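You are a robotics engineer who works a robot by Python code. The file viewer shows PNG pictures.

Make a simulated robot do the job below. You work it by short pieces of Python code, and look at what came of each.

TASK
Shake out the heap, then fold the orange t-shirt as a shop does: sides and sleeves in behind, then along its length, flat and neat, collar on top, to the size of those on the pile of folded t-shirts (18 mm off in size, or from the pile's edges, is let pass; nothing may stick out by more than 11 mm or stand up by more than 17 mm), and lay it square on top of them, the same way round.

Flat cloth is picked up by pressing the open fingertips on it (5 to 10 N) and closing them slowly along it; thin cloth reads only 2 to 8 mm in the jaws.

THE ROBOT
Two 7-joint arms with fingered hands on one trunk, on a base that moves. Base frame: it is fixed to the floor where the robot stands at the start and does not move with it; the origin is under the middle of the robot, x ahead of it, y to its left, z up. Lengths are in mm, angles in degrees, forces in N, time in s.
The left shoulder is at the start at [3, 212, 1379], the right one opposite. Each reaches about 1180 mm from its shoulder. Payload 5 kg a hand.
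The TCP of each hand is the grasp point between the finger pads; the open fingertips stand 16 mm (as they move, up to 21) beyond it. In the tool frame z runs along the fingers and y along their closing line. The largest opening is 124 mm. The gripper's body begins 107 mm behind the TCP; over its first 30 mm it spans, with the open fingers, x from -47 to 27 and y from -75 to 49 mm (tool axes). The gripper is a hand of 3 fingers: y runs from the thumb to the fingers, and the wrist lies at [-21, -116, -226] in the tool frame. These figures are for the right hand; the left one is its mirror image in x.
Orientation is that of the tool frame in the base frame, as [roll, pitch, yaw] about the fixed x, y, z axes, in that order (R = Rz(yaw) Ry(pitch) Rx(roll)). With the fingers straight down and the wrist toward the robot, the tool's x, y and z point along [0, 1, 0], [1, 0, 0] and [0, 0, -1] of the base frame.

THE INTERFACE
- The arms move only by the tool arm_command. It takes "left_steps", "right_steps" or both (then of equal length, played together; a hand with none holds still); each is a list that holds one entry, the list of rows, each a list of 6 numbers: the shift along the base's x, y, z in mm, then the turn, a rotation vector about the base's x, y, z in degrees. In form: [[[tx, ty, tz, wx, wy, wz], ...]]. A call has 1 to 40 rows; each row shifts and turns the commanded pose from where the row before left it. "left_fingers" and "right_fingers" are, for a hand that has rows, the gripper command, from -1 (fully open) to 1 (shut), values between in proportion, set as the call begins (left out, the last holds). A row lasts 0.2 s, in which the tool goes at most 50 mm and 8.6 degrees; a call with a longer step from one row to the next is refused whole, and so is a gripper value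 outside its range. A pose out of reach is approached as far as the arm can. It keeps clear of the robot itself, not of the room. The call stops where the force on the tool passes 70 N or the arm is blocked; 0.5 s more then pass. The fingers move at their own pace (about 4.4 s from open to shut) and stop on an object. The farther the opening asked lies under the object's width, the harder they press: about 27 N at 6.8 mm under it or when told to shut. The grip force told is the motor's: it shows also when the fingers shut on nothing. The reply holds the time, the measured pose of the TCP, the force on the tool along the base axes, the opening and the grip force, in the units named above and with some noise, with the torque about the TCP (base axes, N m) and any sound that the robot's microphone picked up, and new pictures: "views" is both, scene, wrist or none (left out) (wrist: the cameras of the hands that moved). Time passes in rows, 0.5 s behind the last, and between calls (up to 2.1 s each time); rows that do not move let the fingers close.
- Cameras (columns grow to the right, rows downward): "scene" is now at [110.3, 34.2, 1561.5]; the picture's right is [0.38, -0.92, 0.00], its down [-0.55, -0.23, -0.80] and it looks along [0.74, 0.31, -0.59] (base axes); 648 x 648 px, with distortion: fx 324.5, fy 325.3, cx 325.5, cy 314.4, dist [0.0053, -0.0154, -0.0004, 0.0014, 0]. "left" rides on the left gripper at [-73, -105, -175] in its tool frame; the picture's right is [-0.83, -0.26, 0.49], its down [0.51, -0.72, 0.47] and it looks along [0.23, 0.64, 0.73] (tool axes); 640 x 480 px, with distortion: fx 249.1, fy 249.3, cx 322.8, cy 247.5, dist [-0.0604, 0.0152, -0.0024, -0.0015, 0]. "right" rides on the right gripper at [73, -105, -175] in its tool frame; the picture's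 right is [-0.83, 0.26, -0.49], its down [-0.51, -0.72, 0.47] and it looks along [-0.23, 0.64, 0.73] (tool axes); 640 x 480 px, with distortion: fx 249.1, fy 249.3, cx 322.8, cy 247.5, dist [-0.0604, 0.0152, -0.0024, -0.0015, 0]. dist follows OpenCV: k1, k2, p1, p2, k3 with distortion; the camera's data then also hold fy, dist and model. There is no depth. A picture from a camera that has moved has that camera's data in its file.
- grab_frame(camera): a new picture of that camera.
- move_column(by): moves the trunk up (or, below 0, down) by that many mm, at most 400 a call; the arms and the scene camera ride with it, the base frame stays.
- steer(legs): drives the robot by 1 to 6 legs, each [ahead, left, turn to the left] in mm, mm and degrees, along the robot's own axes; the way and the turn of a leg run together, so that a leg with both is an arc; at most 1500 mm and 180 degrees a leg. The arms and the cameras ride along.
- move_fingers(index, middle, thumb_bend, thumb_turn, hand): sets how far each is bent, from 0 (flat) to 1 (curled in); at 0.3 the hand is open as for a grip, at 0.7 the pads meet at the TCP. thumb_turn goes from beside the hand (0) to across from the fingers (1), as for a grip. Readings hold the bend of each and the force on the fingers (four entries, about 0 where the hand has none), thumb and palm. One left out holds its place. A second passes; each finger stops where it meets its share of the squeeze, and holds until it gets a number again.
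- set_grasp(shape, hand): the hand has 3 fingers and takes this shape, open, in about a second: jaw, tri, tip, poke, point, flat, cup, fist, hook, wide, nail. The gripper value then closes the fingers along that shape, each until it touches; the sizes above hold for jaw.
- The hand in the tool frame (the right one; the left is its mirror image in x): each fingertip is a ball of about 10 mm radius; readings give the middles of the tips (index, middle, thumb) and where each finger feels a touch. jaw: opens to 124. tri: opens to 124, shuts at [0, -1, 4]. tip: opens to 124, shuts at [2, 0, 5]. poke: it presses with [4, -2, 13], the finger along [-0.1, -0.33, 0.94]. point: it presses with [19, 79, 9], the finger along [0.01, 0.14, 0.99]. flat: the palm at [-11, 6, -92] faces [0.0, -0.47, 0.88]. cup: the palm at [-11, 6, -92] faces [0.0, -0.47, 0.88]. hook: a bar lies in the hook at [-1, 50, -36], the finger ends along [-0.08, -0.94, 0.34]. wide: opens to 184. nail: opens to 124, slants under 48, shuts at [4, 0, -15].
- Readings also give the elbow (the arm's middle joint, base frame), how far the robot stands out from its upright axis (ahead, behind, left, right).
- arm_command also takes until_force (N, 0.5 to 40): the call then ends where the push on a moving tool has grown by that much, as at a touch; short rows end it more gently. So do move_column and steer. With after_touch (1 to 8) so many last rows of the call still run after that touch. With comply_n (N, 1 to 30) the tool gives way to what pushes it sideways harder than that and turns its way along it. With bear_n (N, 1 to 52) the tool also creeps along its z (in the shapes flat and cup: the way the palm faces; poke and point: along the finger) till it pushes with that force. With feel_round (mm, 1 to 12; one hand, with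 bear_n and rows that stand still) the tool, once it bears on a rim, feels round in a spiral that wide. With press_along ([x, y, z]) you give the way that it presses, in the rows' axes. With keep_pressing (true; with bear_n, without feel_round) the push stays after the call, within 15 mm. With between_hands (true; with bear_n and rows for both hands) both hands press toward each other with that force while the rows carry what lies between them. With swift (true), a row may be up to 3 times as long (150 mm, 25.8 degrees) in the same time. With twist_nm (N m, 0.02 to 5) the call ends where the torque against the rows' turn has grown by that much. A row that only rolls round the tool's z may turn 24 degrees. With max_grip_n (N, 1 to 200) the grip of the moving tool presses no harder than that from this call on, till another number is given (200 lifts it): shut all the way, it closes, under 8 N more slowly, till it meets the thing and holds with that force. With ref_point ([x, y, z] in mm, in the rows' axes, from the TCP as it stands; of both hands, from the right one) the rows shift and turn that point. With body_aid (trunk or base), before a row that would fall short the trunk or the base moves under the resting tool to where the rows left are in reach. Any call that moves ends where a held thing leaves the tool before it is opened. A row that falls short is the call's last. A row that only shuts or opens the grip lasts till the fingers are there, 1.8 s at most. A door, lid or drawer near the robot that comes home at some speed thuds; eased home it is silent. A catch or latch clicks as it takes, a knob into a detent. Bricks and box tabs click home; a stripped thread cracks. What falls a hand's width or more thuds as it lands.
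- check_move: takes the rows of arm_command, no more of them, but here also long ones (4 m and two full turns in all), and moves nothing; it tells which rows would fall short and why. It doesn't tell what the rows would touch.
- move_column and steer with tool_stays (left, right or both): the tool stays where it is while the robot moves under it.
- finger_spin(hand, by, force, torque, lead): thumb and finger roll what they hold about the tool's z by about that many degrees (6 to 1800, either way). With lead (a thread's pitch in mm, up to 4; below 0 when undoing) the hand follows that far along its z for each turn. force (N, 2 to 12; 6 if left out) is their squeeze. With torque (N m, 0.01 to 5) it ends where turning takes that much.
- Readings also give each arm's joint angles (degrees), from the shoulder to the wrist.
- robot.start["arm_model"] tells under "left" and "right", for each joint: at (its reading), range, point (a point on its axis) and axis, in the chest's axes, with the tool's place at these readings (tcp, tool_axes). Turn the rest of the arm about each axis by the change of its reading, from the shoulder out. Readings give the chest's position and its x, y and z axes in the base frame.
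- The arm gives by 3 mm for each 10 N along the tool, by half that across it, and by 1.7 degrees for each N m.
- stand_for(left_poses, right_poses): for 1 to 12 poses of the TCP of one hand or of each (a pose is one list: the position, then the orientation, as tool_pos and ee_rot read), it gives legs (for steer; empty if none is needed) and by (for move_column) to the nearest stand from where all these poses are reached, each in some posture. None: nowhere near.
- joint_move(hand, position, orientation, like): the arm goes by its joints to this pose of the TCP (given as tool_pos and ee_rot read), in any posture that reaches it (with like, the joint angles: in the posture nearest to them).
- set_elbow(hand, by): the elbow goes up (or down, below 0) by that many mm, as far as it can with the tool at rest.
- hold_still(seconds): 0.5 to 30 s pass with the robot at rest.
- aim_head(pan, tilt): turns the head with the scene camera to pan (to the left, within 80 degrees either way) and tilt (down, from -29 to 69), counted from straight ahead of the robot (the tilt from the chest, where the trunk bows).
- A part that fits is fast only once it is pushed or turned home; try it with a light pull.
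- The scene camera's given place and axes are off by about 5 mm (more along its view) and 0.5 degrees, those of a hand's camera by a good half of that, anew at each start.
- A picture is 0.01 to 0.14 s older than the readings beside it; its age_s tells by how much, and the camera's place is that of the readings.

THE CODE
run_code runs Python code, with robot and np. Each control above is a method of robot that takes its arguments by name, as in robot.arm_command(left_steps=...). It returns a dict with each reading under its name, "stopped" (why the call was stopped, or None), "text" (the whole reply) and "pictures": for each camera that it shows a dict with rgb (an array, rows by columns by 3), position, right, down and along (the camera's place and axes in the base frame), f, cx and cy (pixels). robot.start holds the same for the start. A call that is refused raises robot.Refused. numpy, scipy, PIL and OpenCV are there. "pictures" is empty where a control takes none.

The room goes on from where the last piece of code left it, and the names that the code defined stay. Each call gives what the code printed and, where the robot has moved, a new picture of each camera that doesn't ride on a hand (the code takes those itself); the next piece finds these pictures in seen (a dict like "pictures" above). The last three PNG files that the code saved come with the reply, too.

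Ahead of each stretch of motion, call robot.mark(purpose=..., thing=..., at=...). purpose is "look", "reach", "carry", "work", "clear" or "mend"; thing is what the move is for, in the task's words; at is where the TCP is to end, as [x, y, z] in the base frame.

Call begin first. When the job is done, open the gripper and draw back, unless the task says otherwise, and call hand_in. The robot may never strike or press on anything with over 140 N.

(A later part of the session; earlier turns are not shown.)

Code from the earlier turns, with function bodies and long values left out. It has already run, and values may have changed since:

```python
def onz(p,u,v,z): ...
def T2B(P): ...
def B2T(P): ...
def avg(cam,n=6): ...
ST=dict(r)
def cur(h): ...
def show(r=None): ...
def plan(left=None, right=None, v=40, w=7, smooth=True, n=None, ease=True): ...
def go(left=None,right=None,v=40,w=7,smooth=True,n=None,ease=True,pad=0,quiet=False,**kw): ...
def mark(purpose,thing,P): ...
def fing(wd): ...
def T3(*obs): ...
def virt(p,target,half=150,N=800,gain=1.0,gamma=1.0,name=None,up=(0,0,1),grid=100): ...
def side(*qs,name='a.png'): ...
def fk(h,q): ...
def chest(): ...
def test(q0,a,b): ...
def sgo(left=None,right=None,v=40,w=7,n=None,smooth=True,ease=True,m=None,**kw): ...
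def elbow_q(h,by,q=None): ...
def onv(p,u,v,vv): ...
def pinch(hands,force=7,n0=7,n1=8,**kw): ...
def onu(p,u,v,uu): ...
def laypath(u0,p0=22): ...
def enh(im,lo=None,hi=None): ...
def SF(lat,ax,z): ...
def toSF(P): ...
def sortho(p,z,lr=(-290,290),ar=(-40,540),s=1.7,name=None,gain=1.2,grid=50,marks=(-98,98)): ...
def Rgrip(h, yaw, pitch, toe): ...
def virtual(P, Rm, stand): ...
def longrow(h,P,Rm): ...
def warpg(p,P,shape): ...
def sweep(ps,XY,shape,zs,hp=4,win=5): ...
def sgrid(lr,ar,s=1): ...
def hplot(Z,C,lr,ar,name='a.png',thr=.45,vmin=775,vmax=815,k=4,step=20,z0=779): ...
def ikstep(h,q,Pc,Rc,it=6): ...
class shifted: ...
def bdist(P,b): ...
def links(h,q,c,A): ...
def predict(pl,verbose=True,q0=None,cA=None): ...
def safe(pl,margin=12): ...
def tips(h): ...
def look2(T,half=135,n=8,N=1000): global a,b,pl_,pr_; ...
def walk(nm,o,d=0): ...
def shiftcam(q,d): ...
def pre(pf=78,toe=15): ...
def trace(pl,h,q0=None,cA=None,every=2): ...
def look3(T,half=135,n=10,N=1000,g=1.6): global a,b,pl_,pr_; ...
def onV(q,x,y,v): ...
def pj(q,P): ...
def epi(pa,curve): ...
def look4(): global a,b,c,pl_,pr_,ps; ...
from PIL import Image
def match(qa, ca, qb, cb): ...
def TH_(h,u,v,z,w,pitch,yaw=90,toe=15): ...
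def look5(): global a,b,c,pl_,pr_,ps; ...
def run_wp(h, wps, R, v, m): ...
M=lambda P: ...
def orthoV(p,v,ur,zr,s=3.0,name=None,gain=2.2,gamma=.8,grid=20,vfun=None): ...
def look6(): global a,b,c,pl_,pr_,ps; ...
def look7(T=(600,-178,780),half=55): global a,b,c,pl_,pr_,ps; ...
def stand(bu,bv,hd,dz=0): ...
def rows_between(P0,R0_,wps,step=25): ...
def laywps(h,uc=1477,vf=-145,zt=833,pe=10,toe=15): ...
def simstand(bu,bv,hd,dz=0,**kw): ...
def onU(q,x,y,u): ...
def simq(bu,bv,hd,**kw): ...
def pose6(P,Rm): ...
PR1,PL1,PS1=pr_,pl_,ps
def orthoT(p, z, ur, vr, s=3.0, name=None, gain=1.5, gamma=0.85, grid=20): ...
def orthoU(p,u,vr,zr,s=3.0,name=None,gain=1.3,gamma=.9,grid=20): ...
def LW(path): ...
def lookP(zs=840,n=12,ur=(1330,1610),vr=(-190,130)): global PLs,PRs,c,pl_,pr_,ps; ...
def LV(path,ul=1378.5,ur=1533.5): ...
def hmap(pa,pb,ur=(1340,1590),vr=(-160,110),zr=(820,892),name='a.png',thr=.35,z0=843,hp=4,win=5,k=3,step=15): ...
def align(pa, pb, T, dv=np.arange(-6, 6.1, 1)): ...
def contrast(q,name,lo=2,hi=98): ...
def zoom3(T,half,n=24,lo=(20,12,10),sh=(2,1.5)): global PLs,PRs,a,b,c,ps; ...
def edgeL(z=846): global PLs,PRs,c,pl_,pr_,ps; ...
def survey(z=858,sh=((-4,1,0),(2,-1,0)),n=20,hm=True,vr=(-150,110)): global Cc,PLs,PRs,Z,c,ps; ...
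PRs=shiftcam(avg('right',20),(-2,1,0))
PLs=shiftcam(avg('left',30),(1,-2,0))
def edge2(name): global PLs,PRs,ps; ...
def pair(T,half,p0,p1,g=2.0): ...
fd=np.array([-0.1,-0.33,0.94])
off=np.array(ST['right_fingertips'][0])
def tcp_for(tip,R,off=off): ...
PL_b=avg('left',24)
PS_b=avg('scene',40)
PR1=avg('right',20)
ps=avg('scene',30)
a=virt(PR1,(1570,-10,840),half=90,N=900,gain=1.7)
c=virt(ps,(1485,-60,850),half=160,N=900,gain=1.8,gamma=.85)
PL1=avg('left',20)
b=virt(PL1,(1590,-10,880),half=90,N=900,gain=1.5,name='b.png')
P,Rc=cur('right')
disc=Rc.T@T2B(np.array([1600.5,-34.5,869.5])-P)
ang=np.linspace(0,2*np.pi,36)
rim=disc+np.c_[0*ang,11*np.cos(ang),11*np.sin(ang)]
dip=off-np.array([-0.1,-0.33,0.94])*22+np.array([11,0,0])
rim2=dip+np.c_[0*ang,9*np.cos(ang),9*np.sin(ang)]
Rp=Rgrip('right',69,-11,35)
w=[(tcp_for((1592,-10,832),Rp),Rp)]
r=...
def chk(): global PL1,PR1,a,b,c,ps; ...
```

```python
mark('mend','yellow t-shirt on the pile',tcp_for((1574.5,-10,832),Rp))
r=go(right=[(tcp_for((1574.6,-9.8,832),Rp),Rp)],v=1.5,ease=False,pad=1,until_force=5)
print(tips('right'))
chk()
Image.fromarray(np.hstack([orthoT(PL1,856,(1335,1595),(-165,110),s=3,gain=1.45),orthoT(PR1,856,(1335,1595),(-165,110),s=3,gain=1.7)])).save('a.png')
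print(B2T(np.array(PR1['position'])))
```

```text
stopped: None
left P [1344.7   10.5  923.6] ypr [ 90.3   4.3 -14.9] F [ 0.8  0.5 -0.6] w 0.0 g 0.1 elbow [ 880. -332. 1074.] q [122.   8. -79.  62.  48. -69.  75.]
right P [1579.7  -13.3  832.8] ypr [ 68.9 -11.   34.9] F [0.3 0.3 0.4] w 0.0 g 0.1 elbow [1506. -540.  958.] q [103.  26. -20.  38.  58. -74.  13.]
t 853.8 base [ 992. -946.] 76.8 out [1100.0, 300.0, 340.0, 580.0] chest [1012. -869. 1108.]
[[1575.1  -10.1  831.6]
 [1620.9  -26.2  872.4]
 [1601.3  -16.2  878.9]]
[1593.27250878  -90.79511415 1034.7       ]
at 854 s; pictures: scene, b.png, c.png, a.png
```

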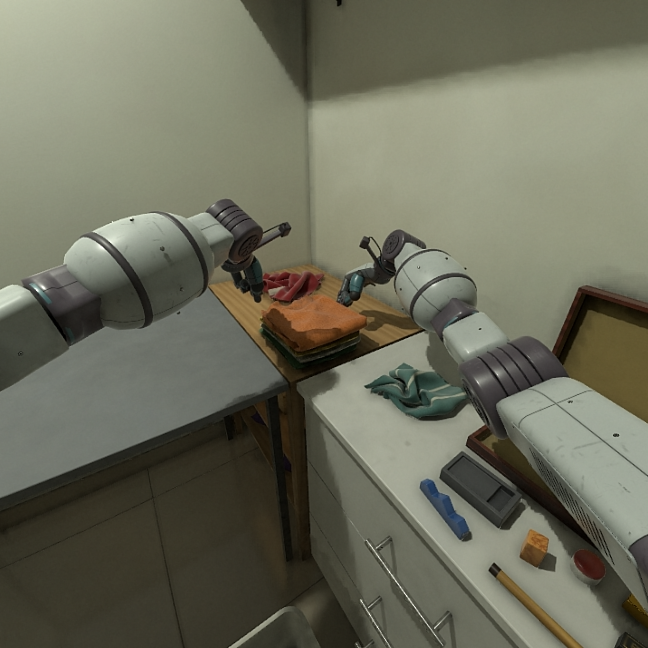

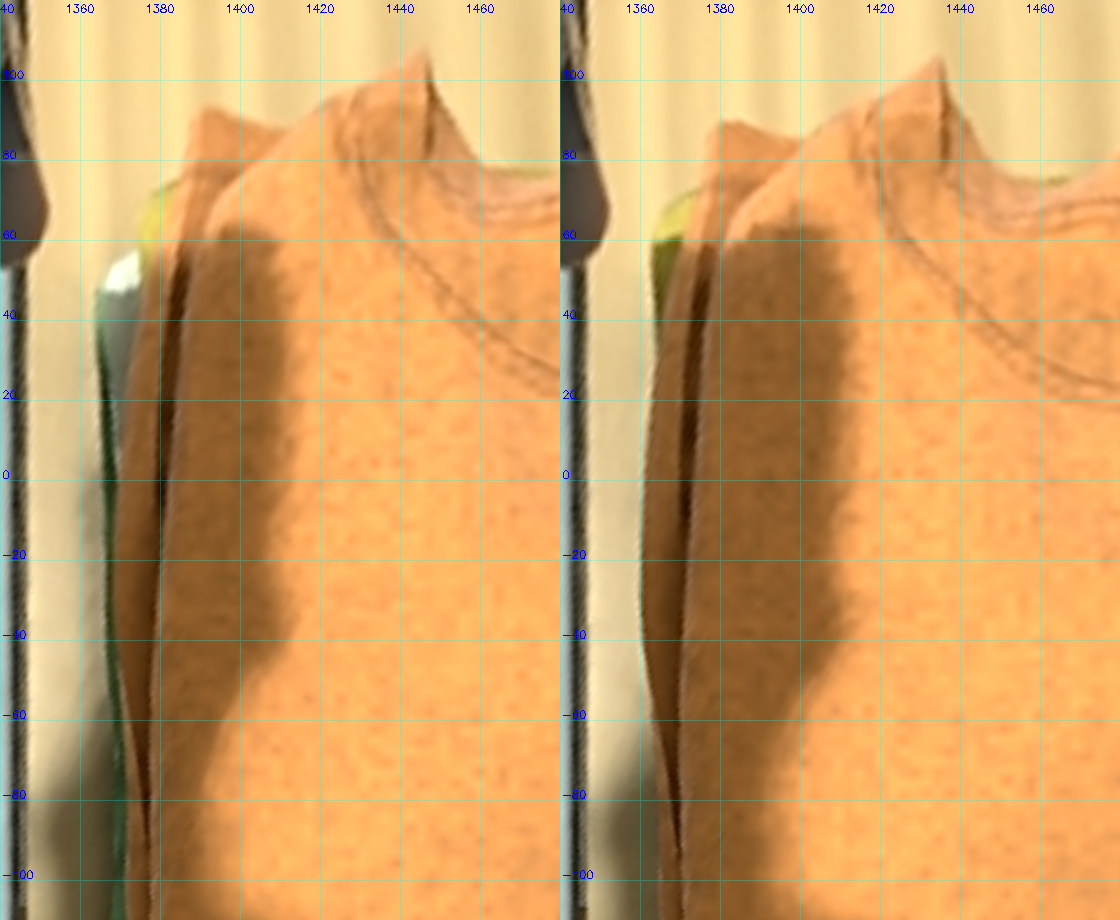

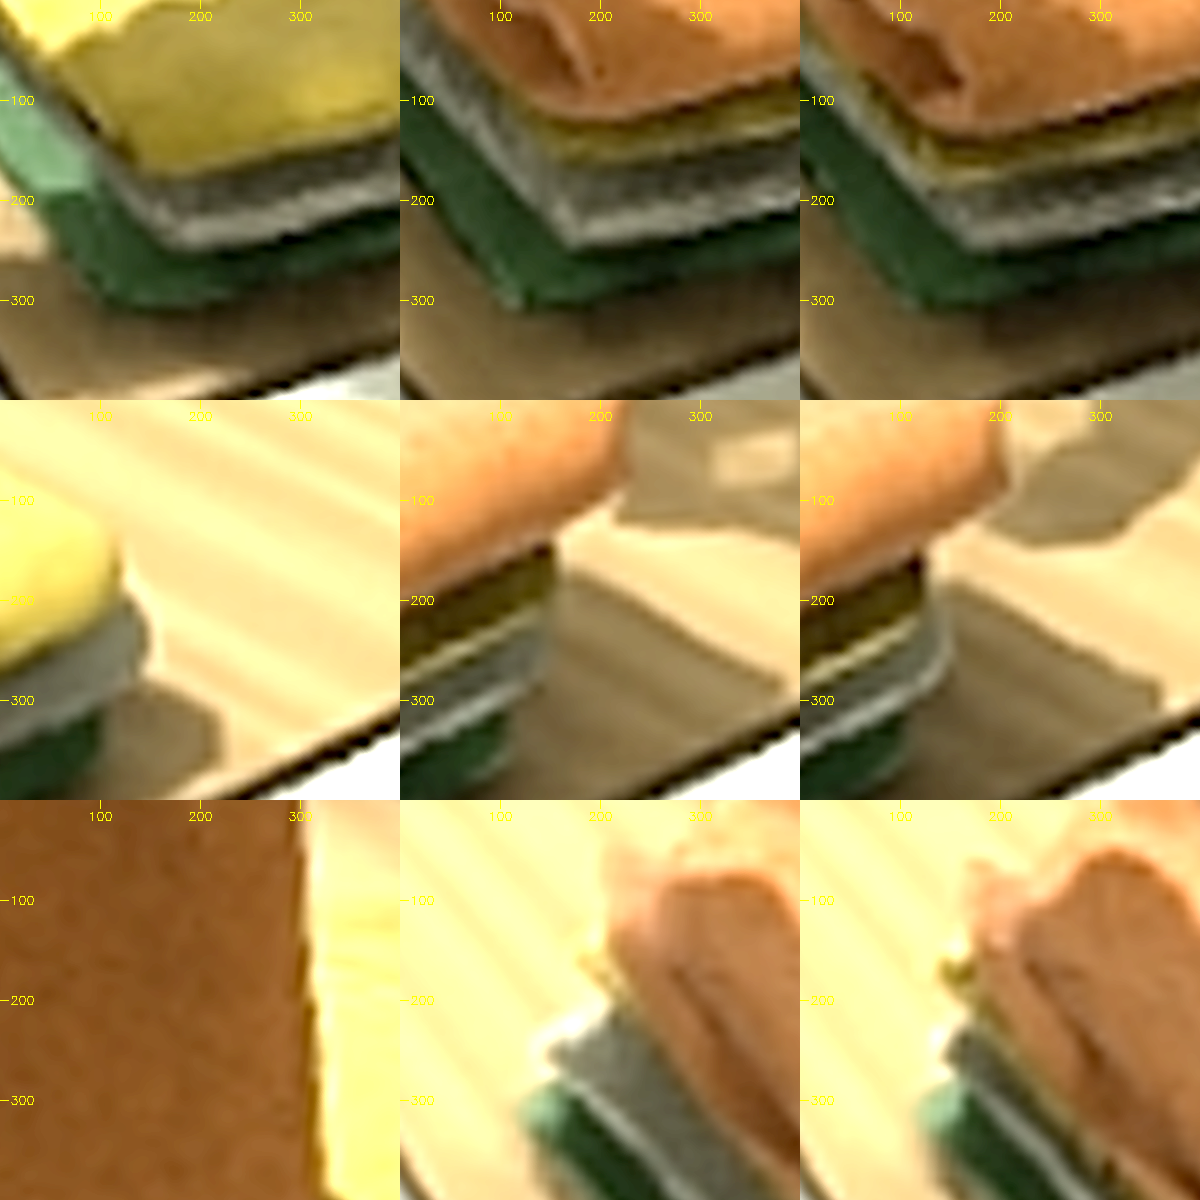

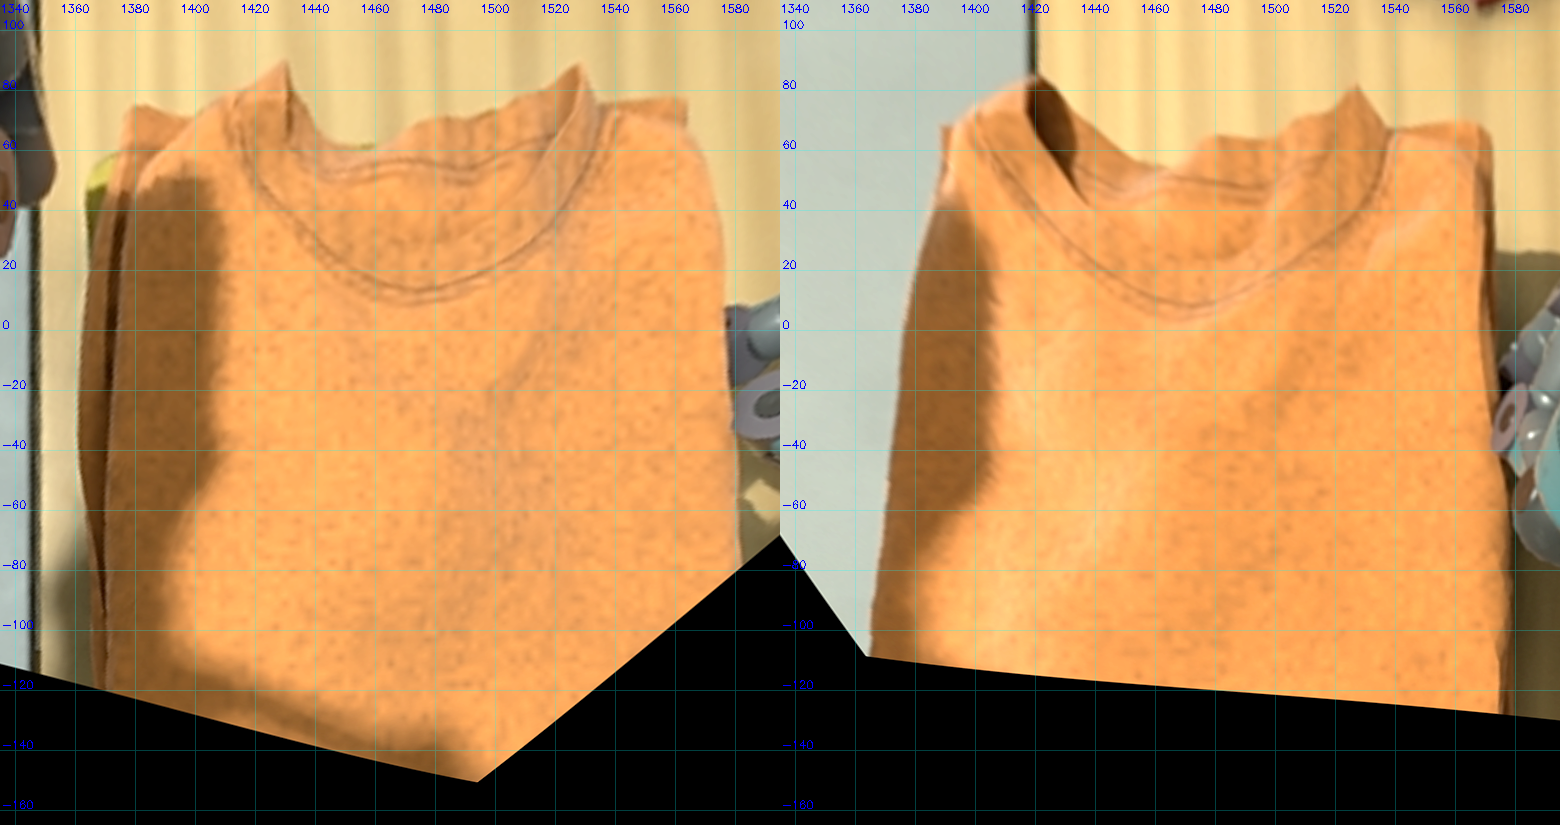

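```python
w=[(tcp_for((1592,-14,833),Rp),Rp),(tcp_for((1598,-45,845),Rp),Rp),(tcp_for((1596,-72,853),Rp),Rp)]
print(safe(plan(right=w+[(tcp_for((1580,-110,853),Rp),Rp)],v=12,w=5)))
r=sgo(right=w,v=12,w=5,m=('reach','orange t-shirt',w[-1][0]))
print(tips('right'))
PR2=avg('right',20);PL2=avg('left',20);ps=avg('scene',30)
Image.fromarray(np.hstack([orthoT(p,854,(1520,1610),(-165,100),s=4,gain=1.7) for p in (PR1,PR2)])).save('a.png')
virt(ps,(1465,-60,860),half=160,N=900,gain=1.8,gamma=.85,name='c.png');print(B2T(np.array(PR2['position'])))
```

```text
right clear (-18, 'clutter', 2) err 0.0 elbow [1559. -632.  887.] q [ 89.  35. -15.  66.  61. -82.  24.]
too close right
False
right clear (14, 'clutter', 2) err 0.0 elbow [1545. -594.  919.] q [ 95.  32. -17.  54.  60. -80.  18.]
stopped: None
left P [1344.5   10.5  923.7] ypr [ 90.3   4.3 -14.9] F [ 0.5  0.2 -0.4] w 0.0 g 0.0 elbow [ 880. -332. 1074.] q [122.   8. -79.  62.  48. -69.  75.]
right P [1599.9  -75.   854.5] ypr [ 68.9 -10.9  34.8] F [-0.6  0.3  0.5] w 0.0 g 0.1 elbow [1549. -598.  921.] q [ 95.  33. -19.  54.  62. -79.  19.]
t 856.1 base [ 992. -946.] 76.9 out [1060.0, 300.0, 340.0, 620.0] chest [1011. -869. 1109.]
[[1595.2  -71.8  853.3]
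 [1641.   -87.8  894.2]
 [1621.4  -77.9  900.6]]
[1612.85187477 -152.62106685 1055.9       ]
at 856 s; pictures: scene, a.png, c.png
```

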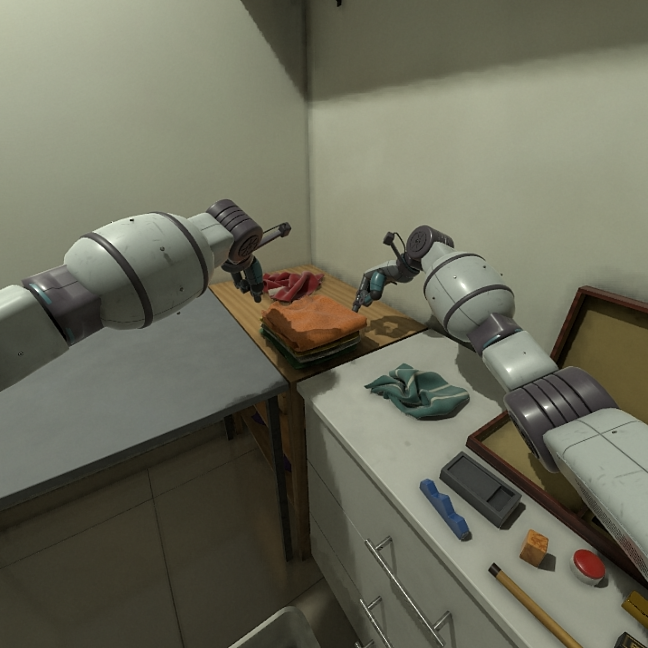

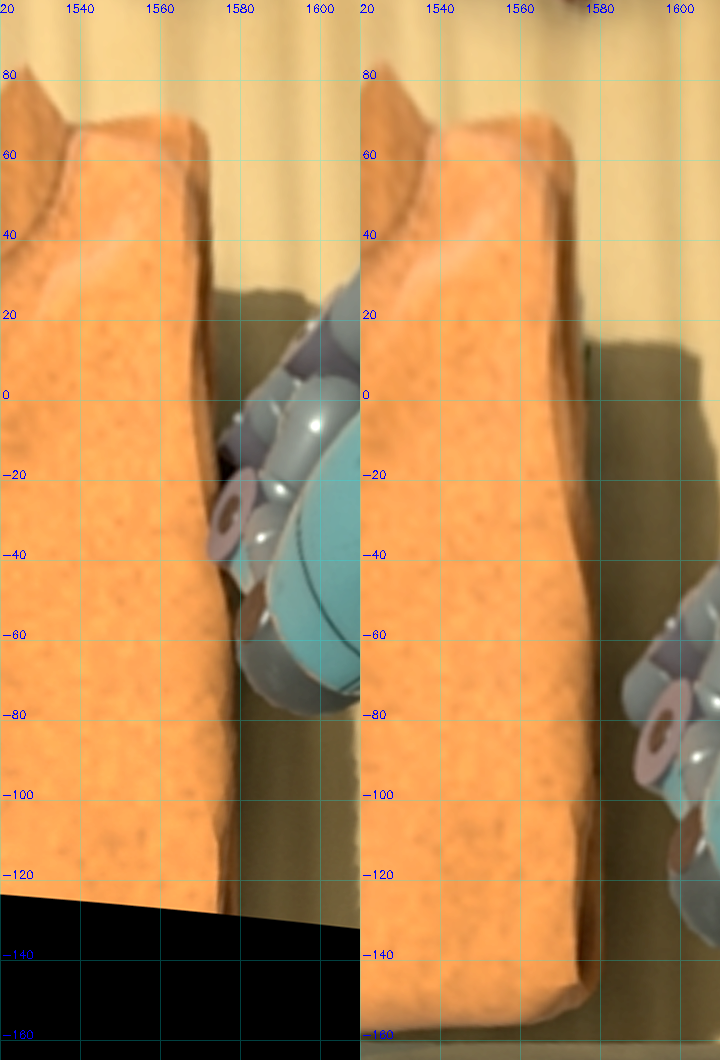

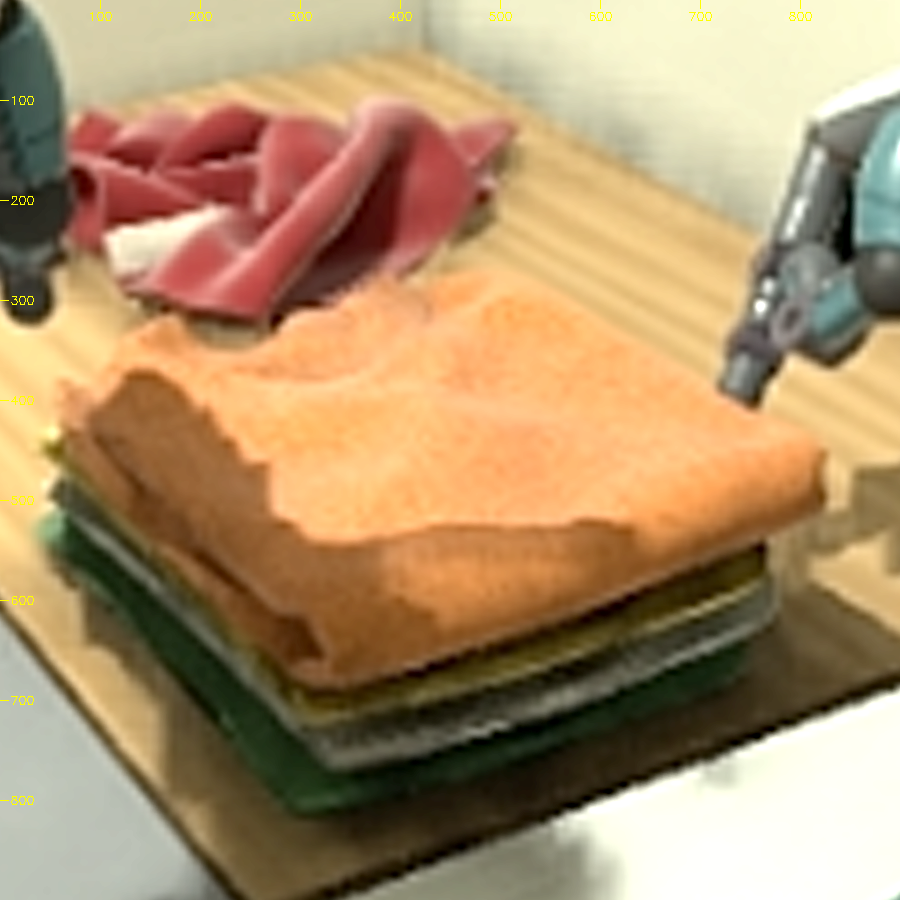

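```python
w=[(tcp_for((1591,-58,853),Rp),Rp),(tcp_for((1579,-56,853),Rp),Rp)]
r=sgo(right=w,v=3,ease=False,smooth=False,pad=1,until_force=4,m=('work','orange t-shirt',w[-1][0]))
print(tips('right'))
def chk2(PRa,PLa,PSa):
    global PR3,PL3,ps
    PR3=avg('right',20);PL3=avg('left',20);ps=avg('scene',40)
    Image.fromarray(np.hstack([orthoT(p,854,(1490,1610),(-165,100),s=3.6,gain=1.7) for p in (PRa,PR3)])).save('a.png')
    Image.fromarray(np.hstack([orthoT(p,846,(1340,1480),(-125,110),s=4,gain=1.5) for p in (PLa,PL3)])).save('b.png')
    Image.fromarray(np.hstack([virt(p,(1465,-60,860),half=160,N=700,gain=1.8,gamma=.85)['im'] for p in (PSa,ps)])).save('c.png')
PS2=ps
chk2(PR2,PL2,PS2)
```

```text
right clear (18, 'clutter', 2) err 0.0 elbow [1539. -585.  925.] q [ 96.  31. -20.  53.  61. -78.  20.]
stopped: None
left P [1344.6   10.4  923.6] ypr [ 90.3   4.3 -14.9] F [ 0.7  0.4 -0.5] w 0.0 g 0.1 elbow [ 880. -332. 1074.] q [122.   8. -79.  62.  48. -69.  75.]
right P [1584.8  -59.4  854.1] ypr [ 68.9 -10.9  34.9] F [-0.5  0.1  0.6] w 0.0 g 0.0 elbow [1539. -585.  924.] q [ 96.  31. -19.  53.  60. -78.  20.]
t 858.4 base [ 992. -946.] 76.8 out [1060.0, 300.0, 340.0, 600.0] chest [1011. -869. 1109.]
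[[1580.1  -56.2  852.9]
 [1625.9  -72.3  893.7]
 [1606.3  -62.3  900.2]]
at 859 s; pictures: scene, a.png, b.png, c.png
```

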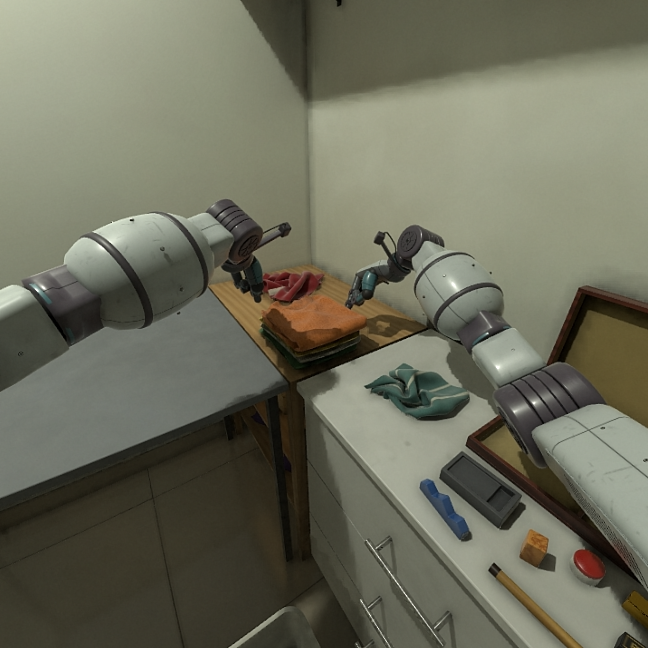

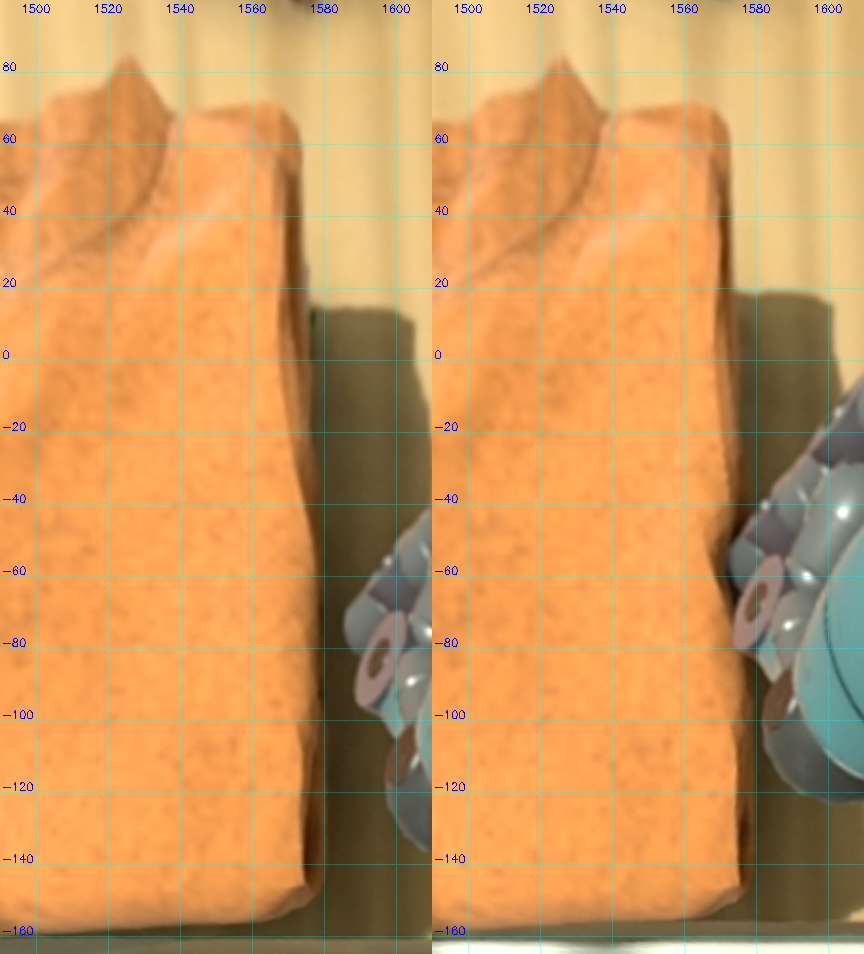

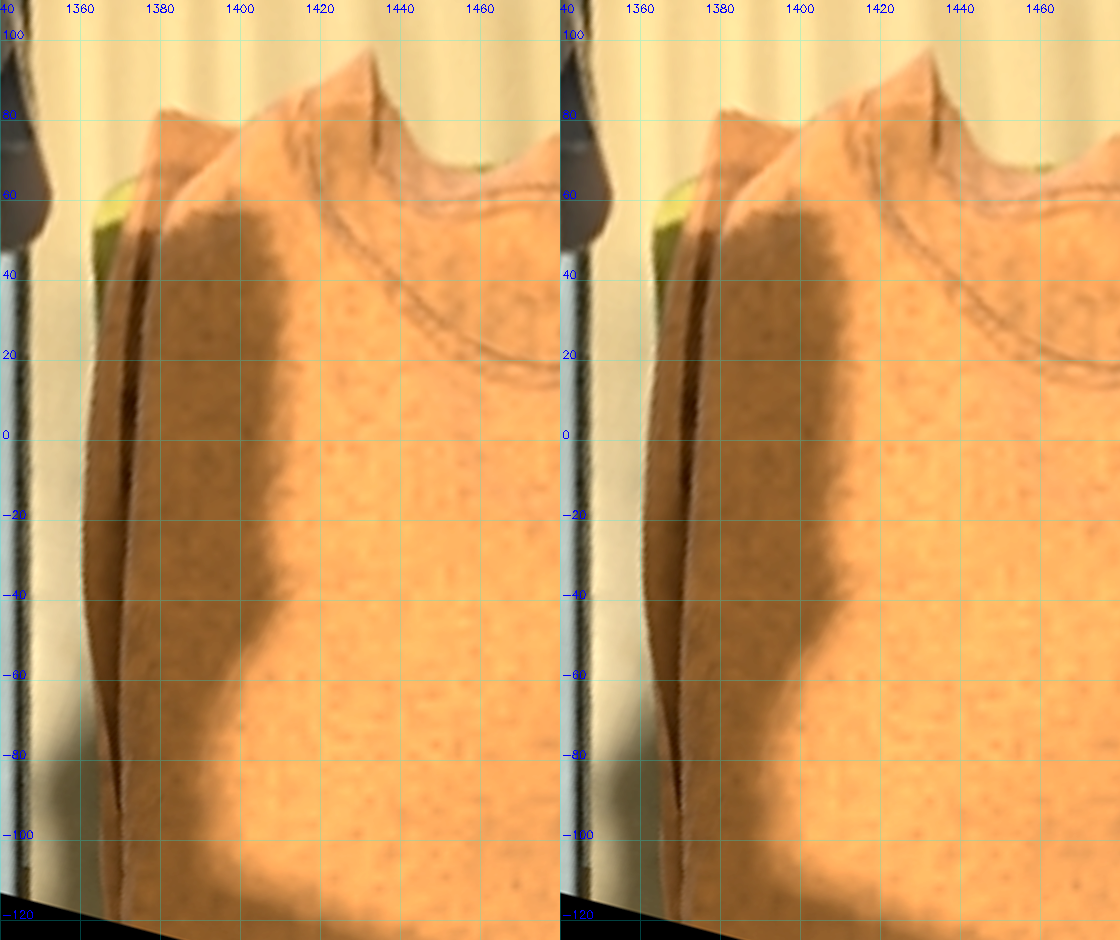

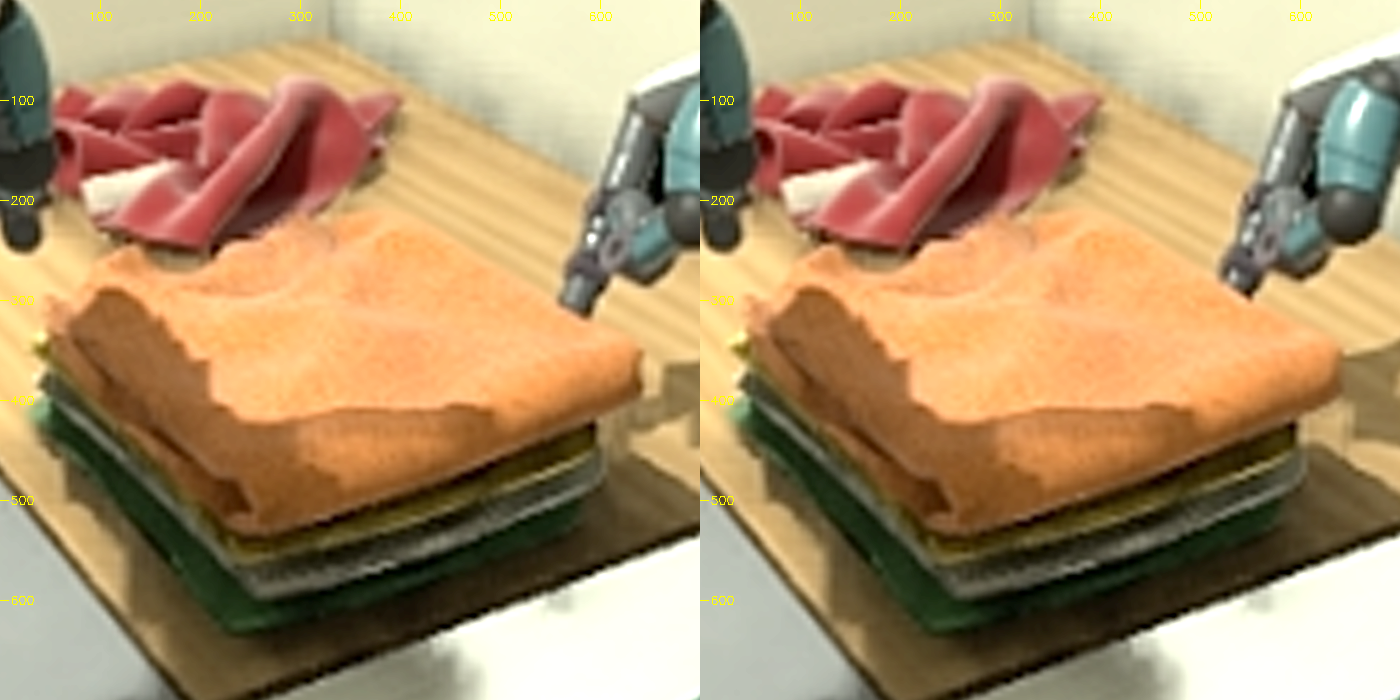

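```python
Rd=Rgrip('right',80,-2,15);print(B2T(Rd@fd).round(2))
Rm1=Rgrip('right',72,-9,29)
w=[(tcp_for((1591,-56,864),Rp),Rp),(tcp_for((1580,-54,900),Rm1),Rm1),(tcp_for((1500,-50,908),Rd),Rd),(tcp_for((1474,-50,893),Rd),Rd)]
print(safe(plan(right=w+[(tcp_for((1470,-50,858),Rd),Rd)],v=18,w=5)))
r=sgo(right=w,v=18,w=5,m=('reach','orange t-shirt',w[-1][0]))
print(tips('right'))
survey(z=858,sh=((-2,1.5,0),(1,-1.5,0)),vr=(-165,110))
```

```text
[-0.21 -0.33 -0.92]
right clear (1, 'clutter', 2) err 0.0 elbow [1524. -581.  906.] q [ 95.  30. -29.  71.  50. -79.  18.]
too close right
False
right clear (19, 'clutter', 2) err 0.0 elbow [1526. -573.  924.] q [ 97.  30. -29.  70.  51. -81.  18.]
stopped: None
left P [1344.6   10.4  923.7] ypr [ 90.3   4.3 -14.9] F [ 0.6  0.2 -0.3] w 0.0 g 0.1 elbow [ 880. -332. 1074.] q [122.   8. -79.  62.  48. -69.  75.]
right P [1477.7  -51.5  896.2] ypr [80.1 -2.2 15.2] F [-0.5 -0.2  0.5] w 0.0 g 0.0 elbow [1525. -572.  925.] q [ 97.  30. -29.  70.  51. -81.  18.]
t 861.2 base [ 992. -946.] 76.8 out [1060.0, 300.0, 340.0, 520.0] chest [1011. -869. 1109.]
[[1473.1  -49.3  893.4]
 [1504.1  -58.8  948. ]
 [1481.7  -53.9  946.9]]
[0.22 0.24 0.29 0.35 0.37 0.34 0.28]
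at 861 s; pictures: scene, a.png, b.png, c.png
```

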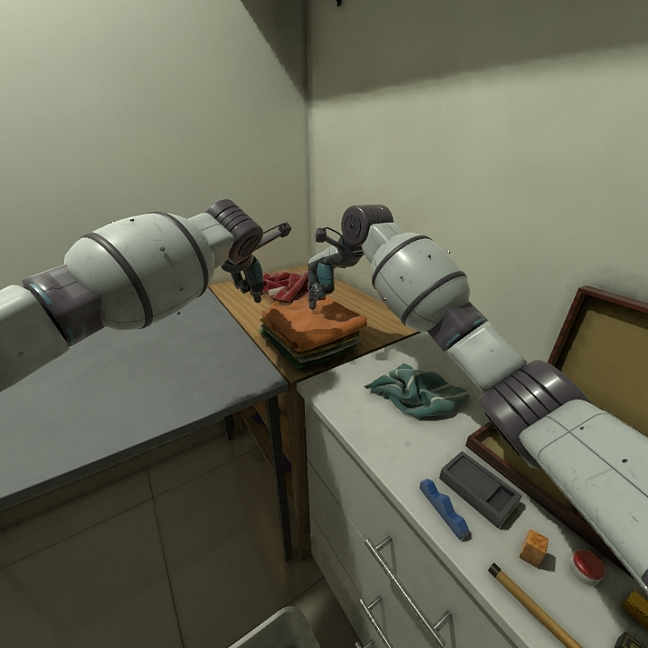

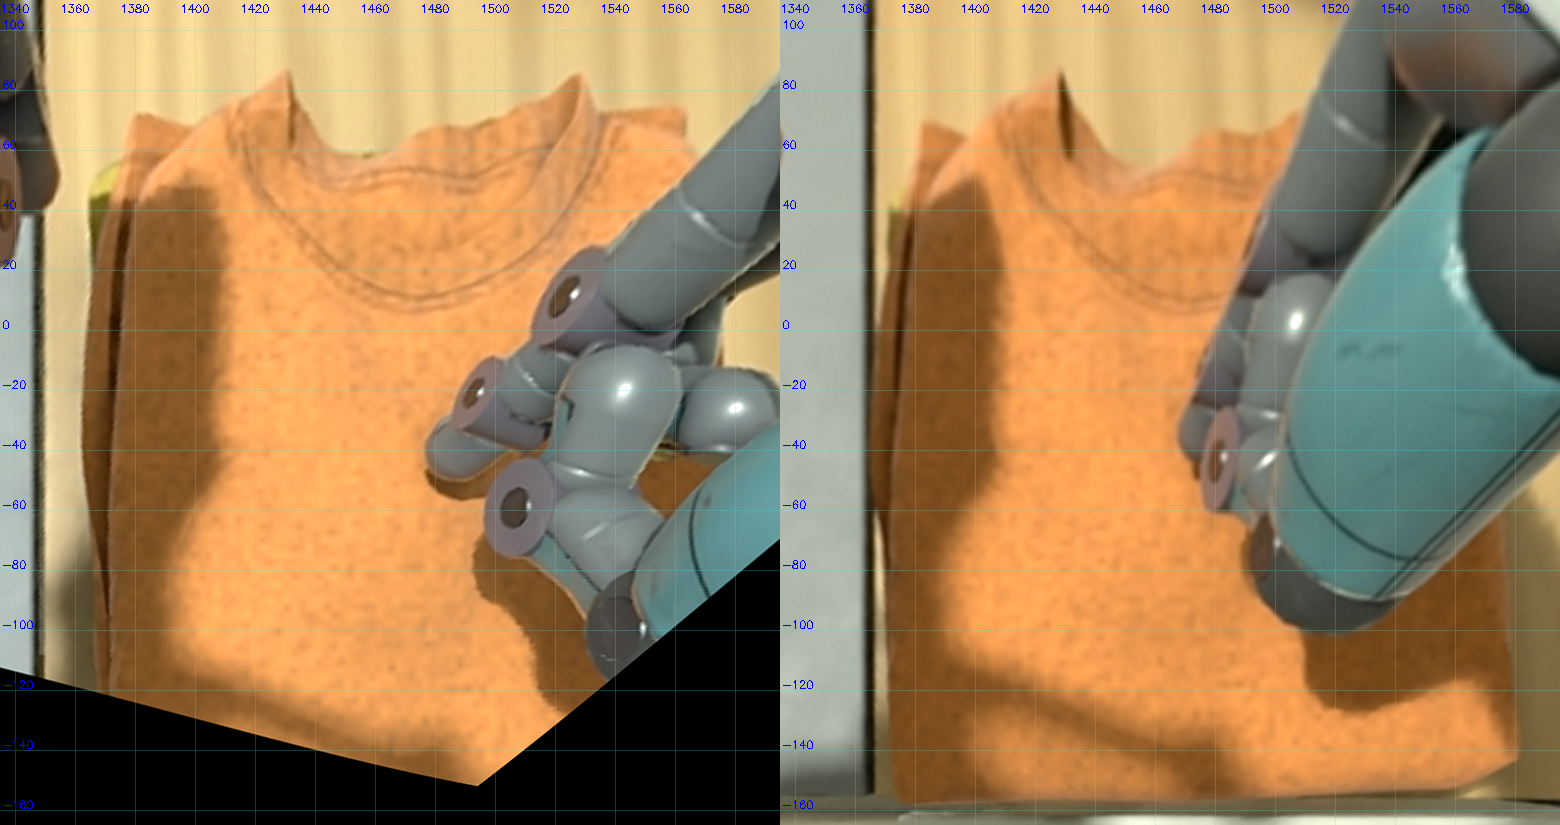

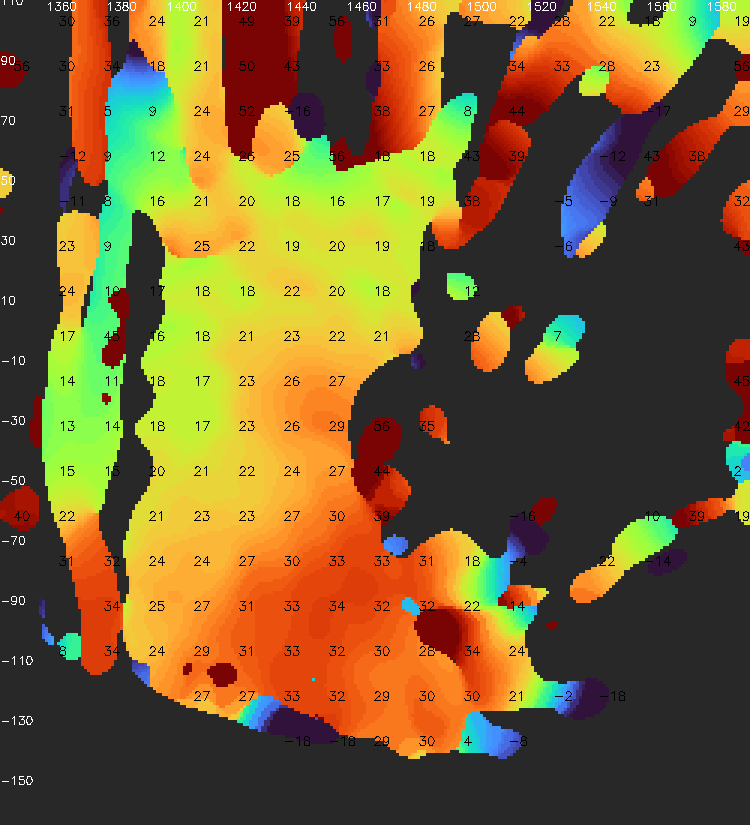

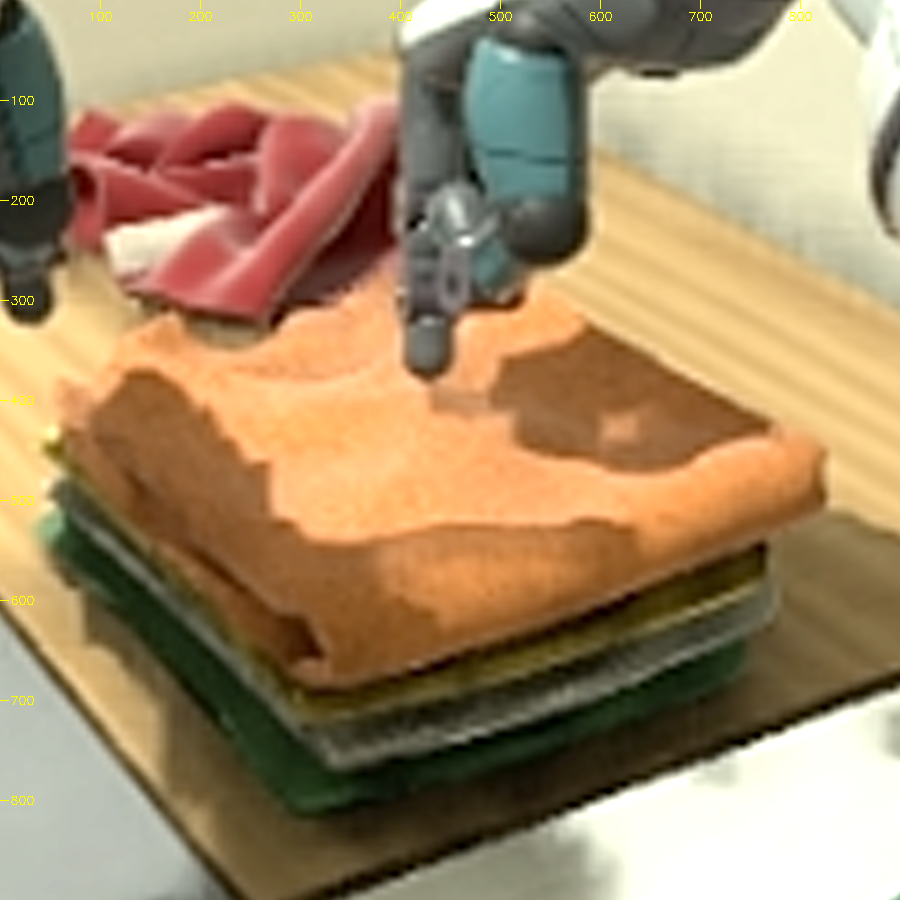

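```python
PRh,PLh,PSh=PRs,PLs,ps
for pr in [(80,-10,15),(85,-12,12),(85,-14,12)]:
    R=Rgrip('right',*pr);print(pr,end=' ');safe(plan(right=[(tcp_for((1471,-52,882),R),R),(tcp_for((1470,-52,856),R),R)],v=6,w=4))
Rd=Rgrip('right',85,-12,12)
r=sgo(right=[(tcp_for((1470,-52,880),Rd),Rd)],v=6,w=4,m=('work','orange t-shirt',tcp_for((1464,-52,862),Rd)),quiet=True)
if r:
    r=go(right=[(tcp_for((1470,-52,858),Rd),Rd)],v=2,ease=False,until_force=2.0)
    print(tips('right'))
    PLx=shiftcam(avg('left',20),(1,-1.5,0));PRx=shiftcam(avg('right',20),(-2,1.5,0));ps=avg('scene',30)
    Image.fromarray(np.hstack([orthoT(p,858,(1335,1595),(-165,110),s=3,gain=g) for p,g in ((PLx,1.45),(PRx,1.6))])).save('a.png')
    virt(ps,(1465,-60,860),half=160,N=900,gain=1.8,gamma=.85,name='c.png')
```

```text
(80, -10, 15) right clear (24, 'clutter', 2) err 0.0 elbow [1512. -557.  931.] q [ 99.  28. -31.  63.  52. -85.  17.]
(85, -12, 12) right clear (25, 'clutter', 2) err 0.0 elbow [1505. -544.  947.] q [102.  27. -33.  59.  53. -87.  11.]
(85, -14, 12) right clear (25, 'clutter', 2) err 0.0 elbow [1500. -537.  955.] q [103.  26. -34.  57.  53. -88.  10.]
right clear (24, 'clutter', 2) err 0.0 elbow [1506. -540.  959.] q [103.  27. -33.  59.  53. -88.  11.]
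stopped: stopped in row 11 (right hand): the force on the tool changed by as much as was asked; the commanded pose now lies on the row's line, as far along as the tool got
left P [1344.5   10.4  923.8] ypr [ 90.3   4.3 -14.9] F [ 1.   0.4 -0.5] w 0.0 g 0.0 elbow [ 880. -332. 1074.] q [122.   8. -79.  62.  48. -69.  75.]
right P [1474.5  -53.9  864.2] ypr [ 85.  -11.9  11.9] F [-0.5  0.1  2.4] w 0.0 g 0.1 elbow [1505. -543.  949.] q [102.  26. -33.  60.  53. -87.  11.]
t 865.8 base [ 992. -946.] 76.8 out [1060.0, 300.0, 340.0, 500.0] chest [1011. -869. 1109.]
[[1469.8  -52.7  861. ]
 [1499.1  -49.7  917.2]
 [1476.4  -47.2  914.7]]
at 866 s; pictures: scene, a.png, c.png
```

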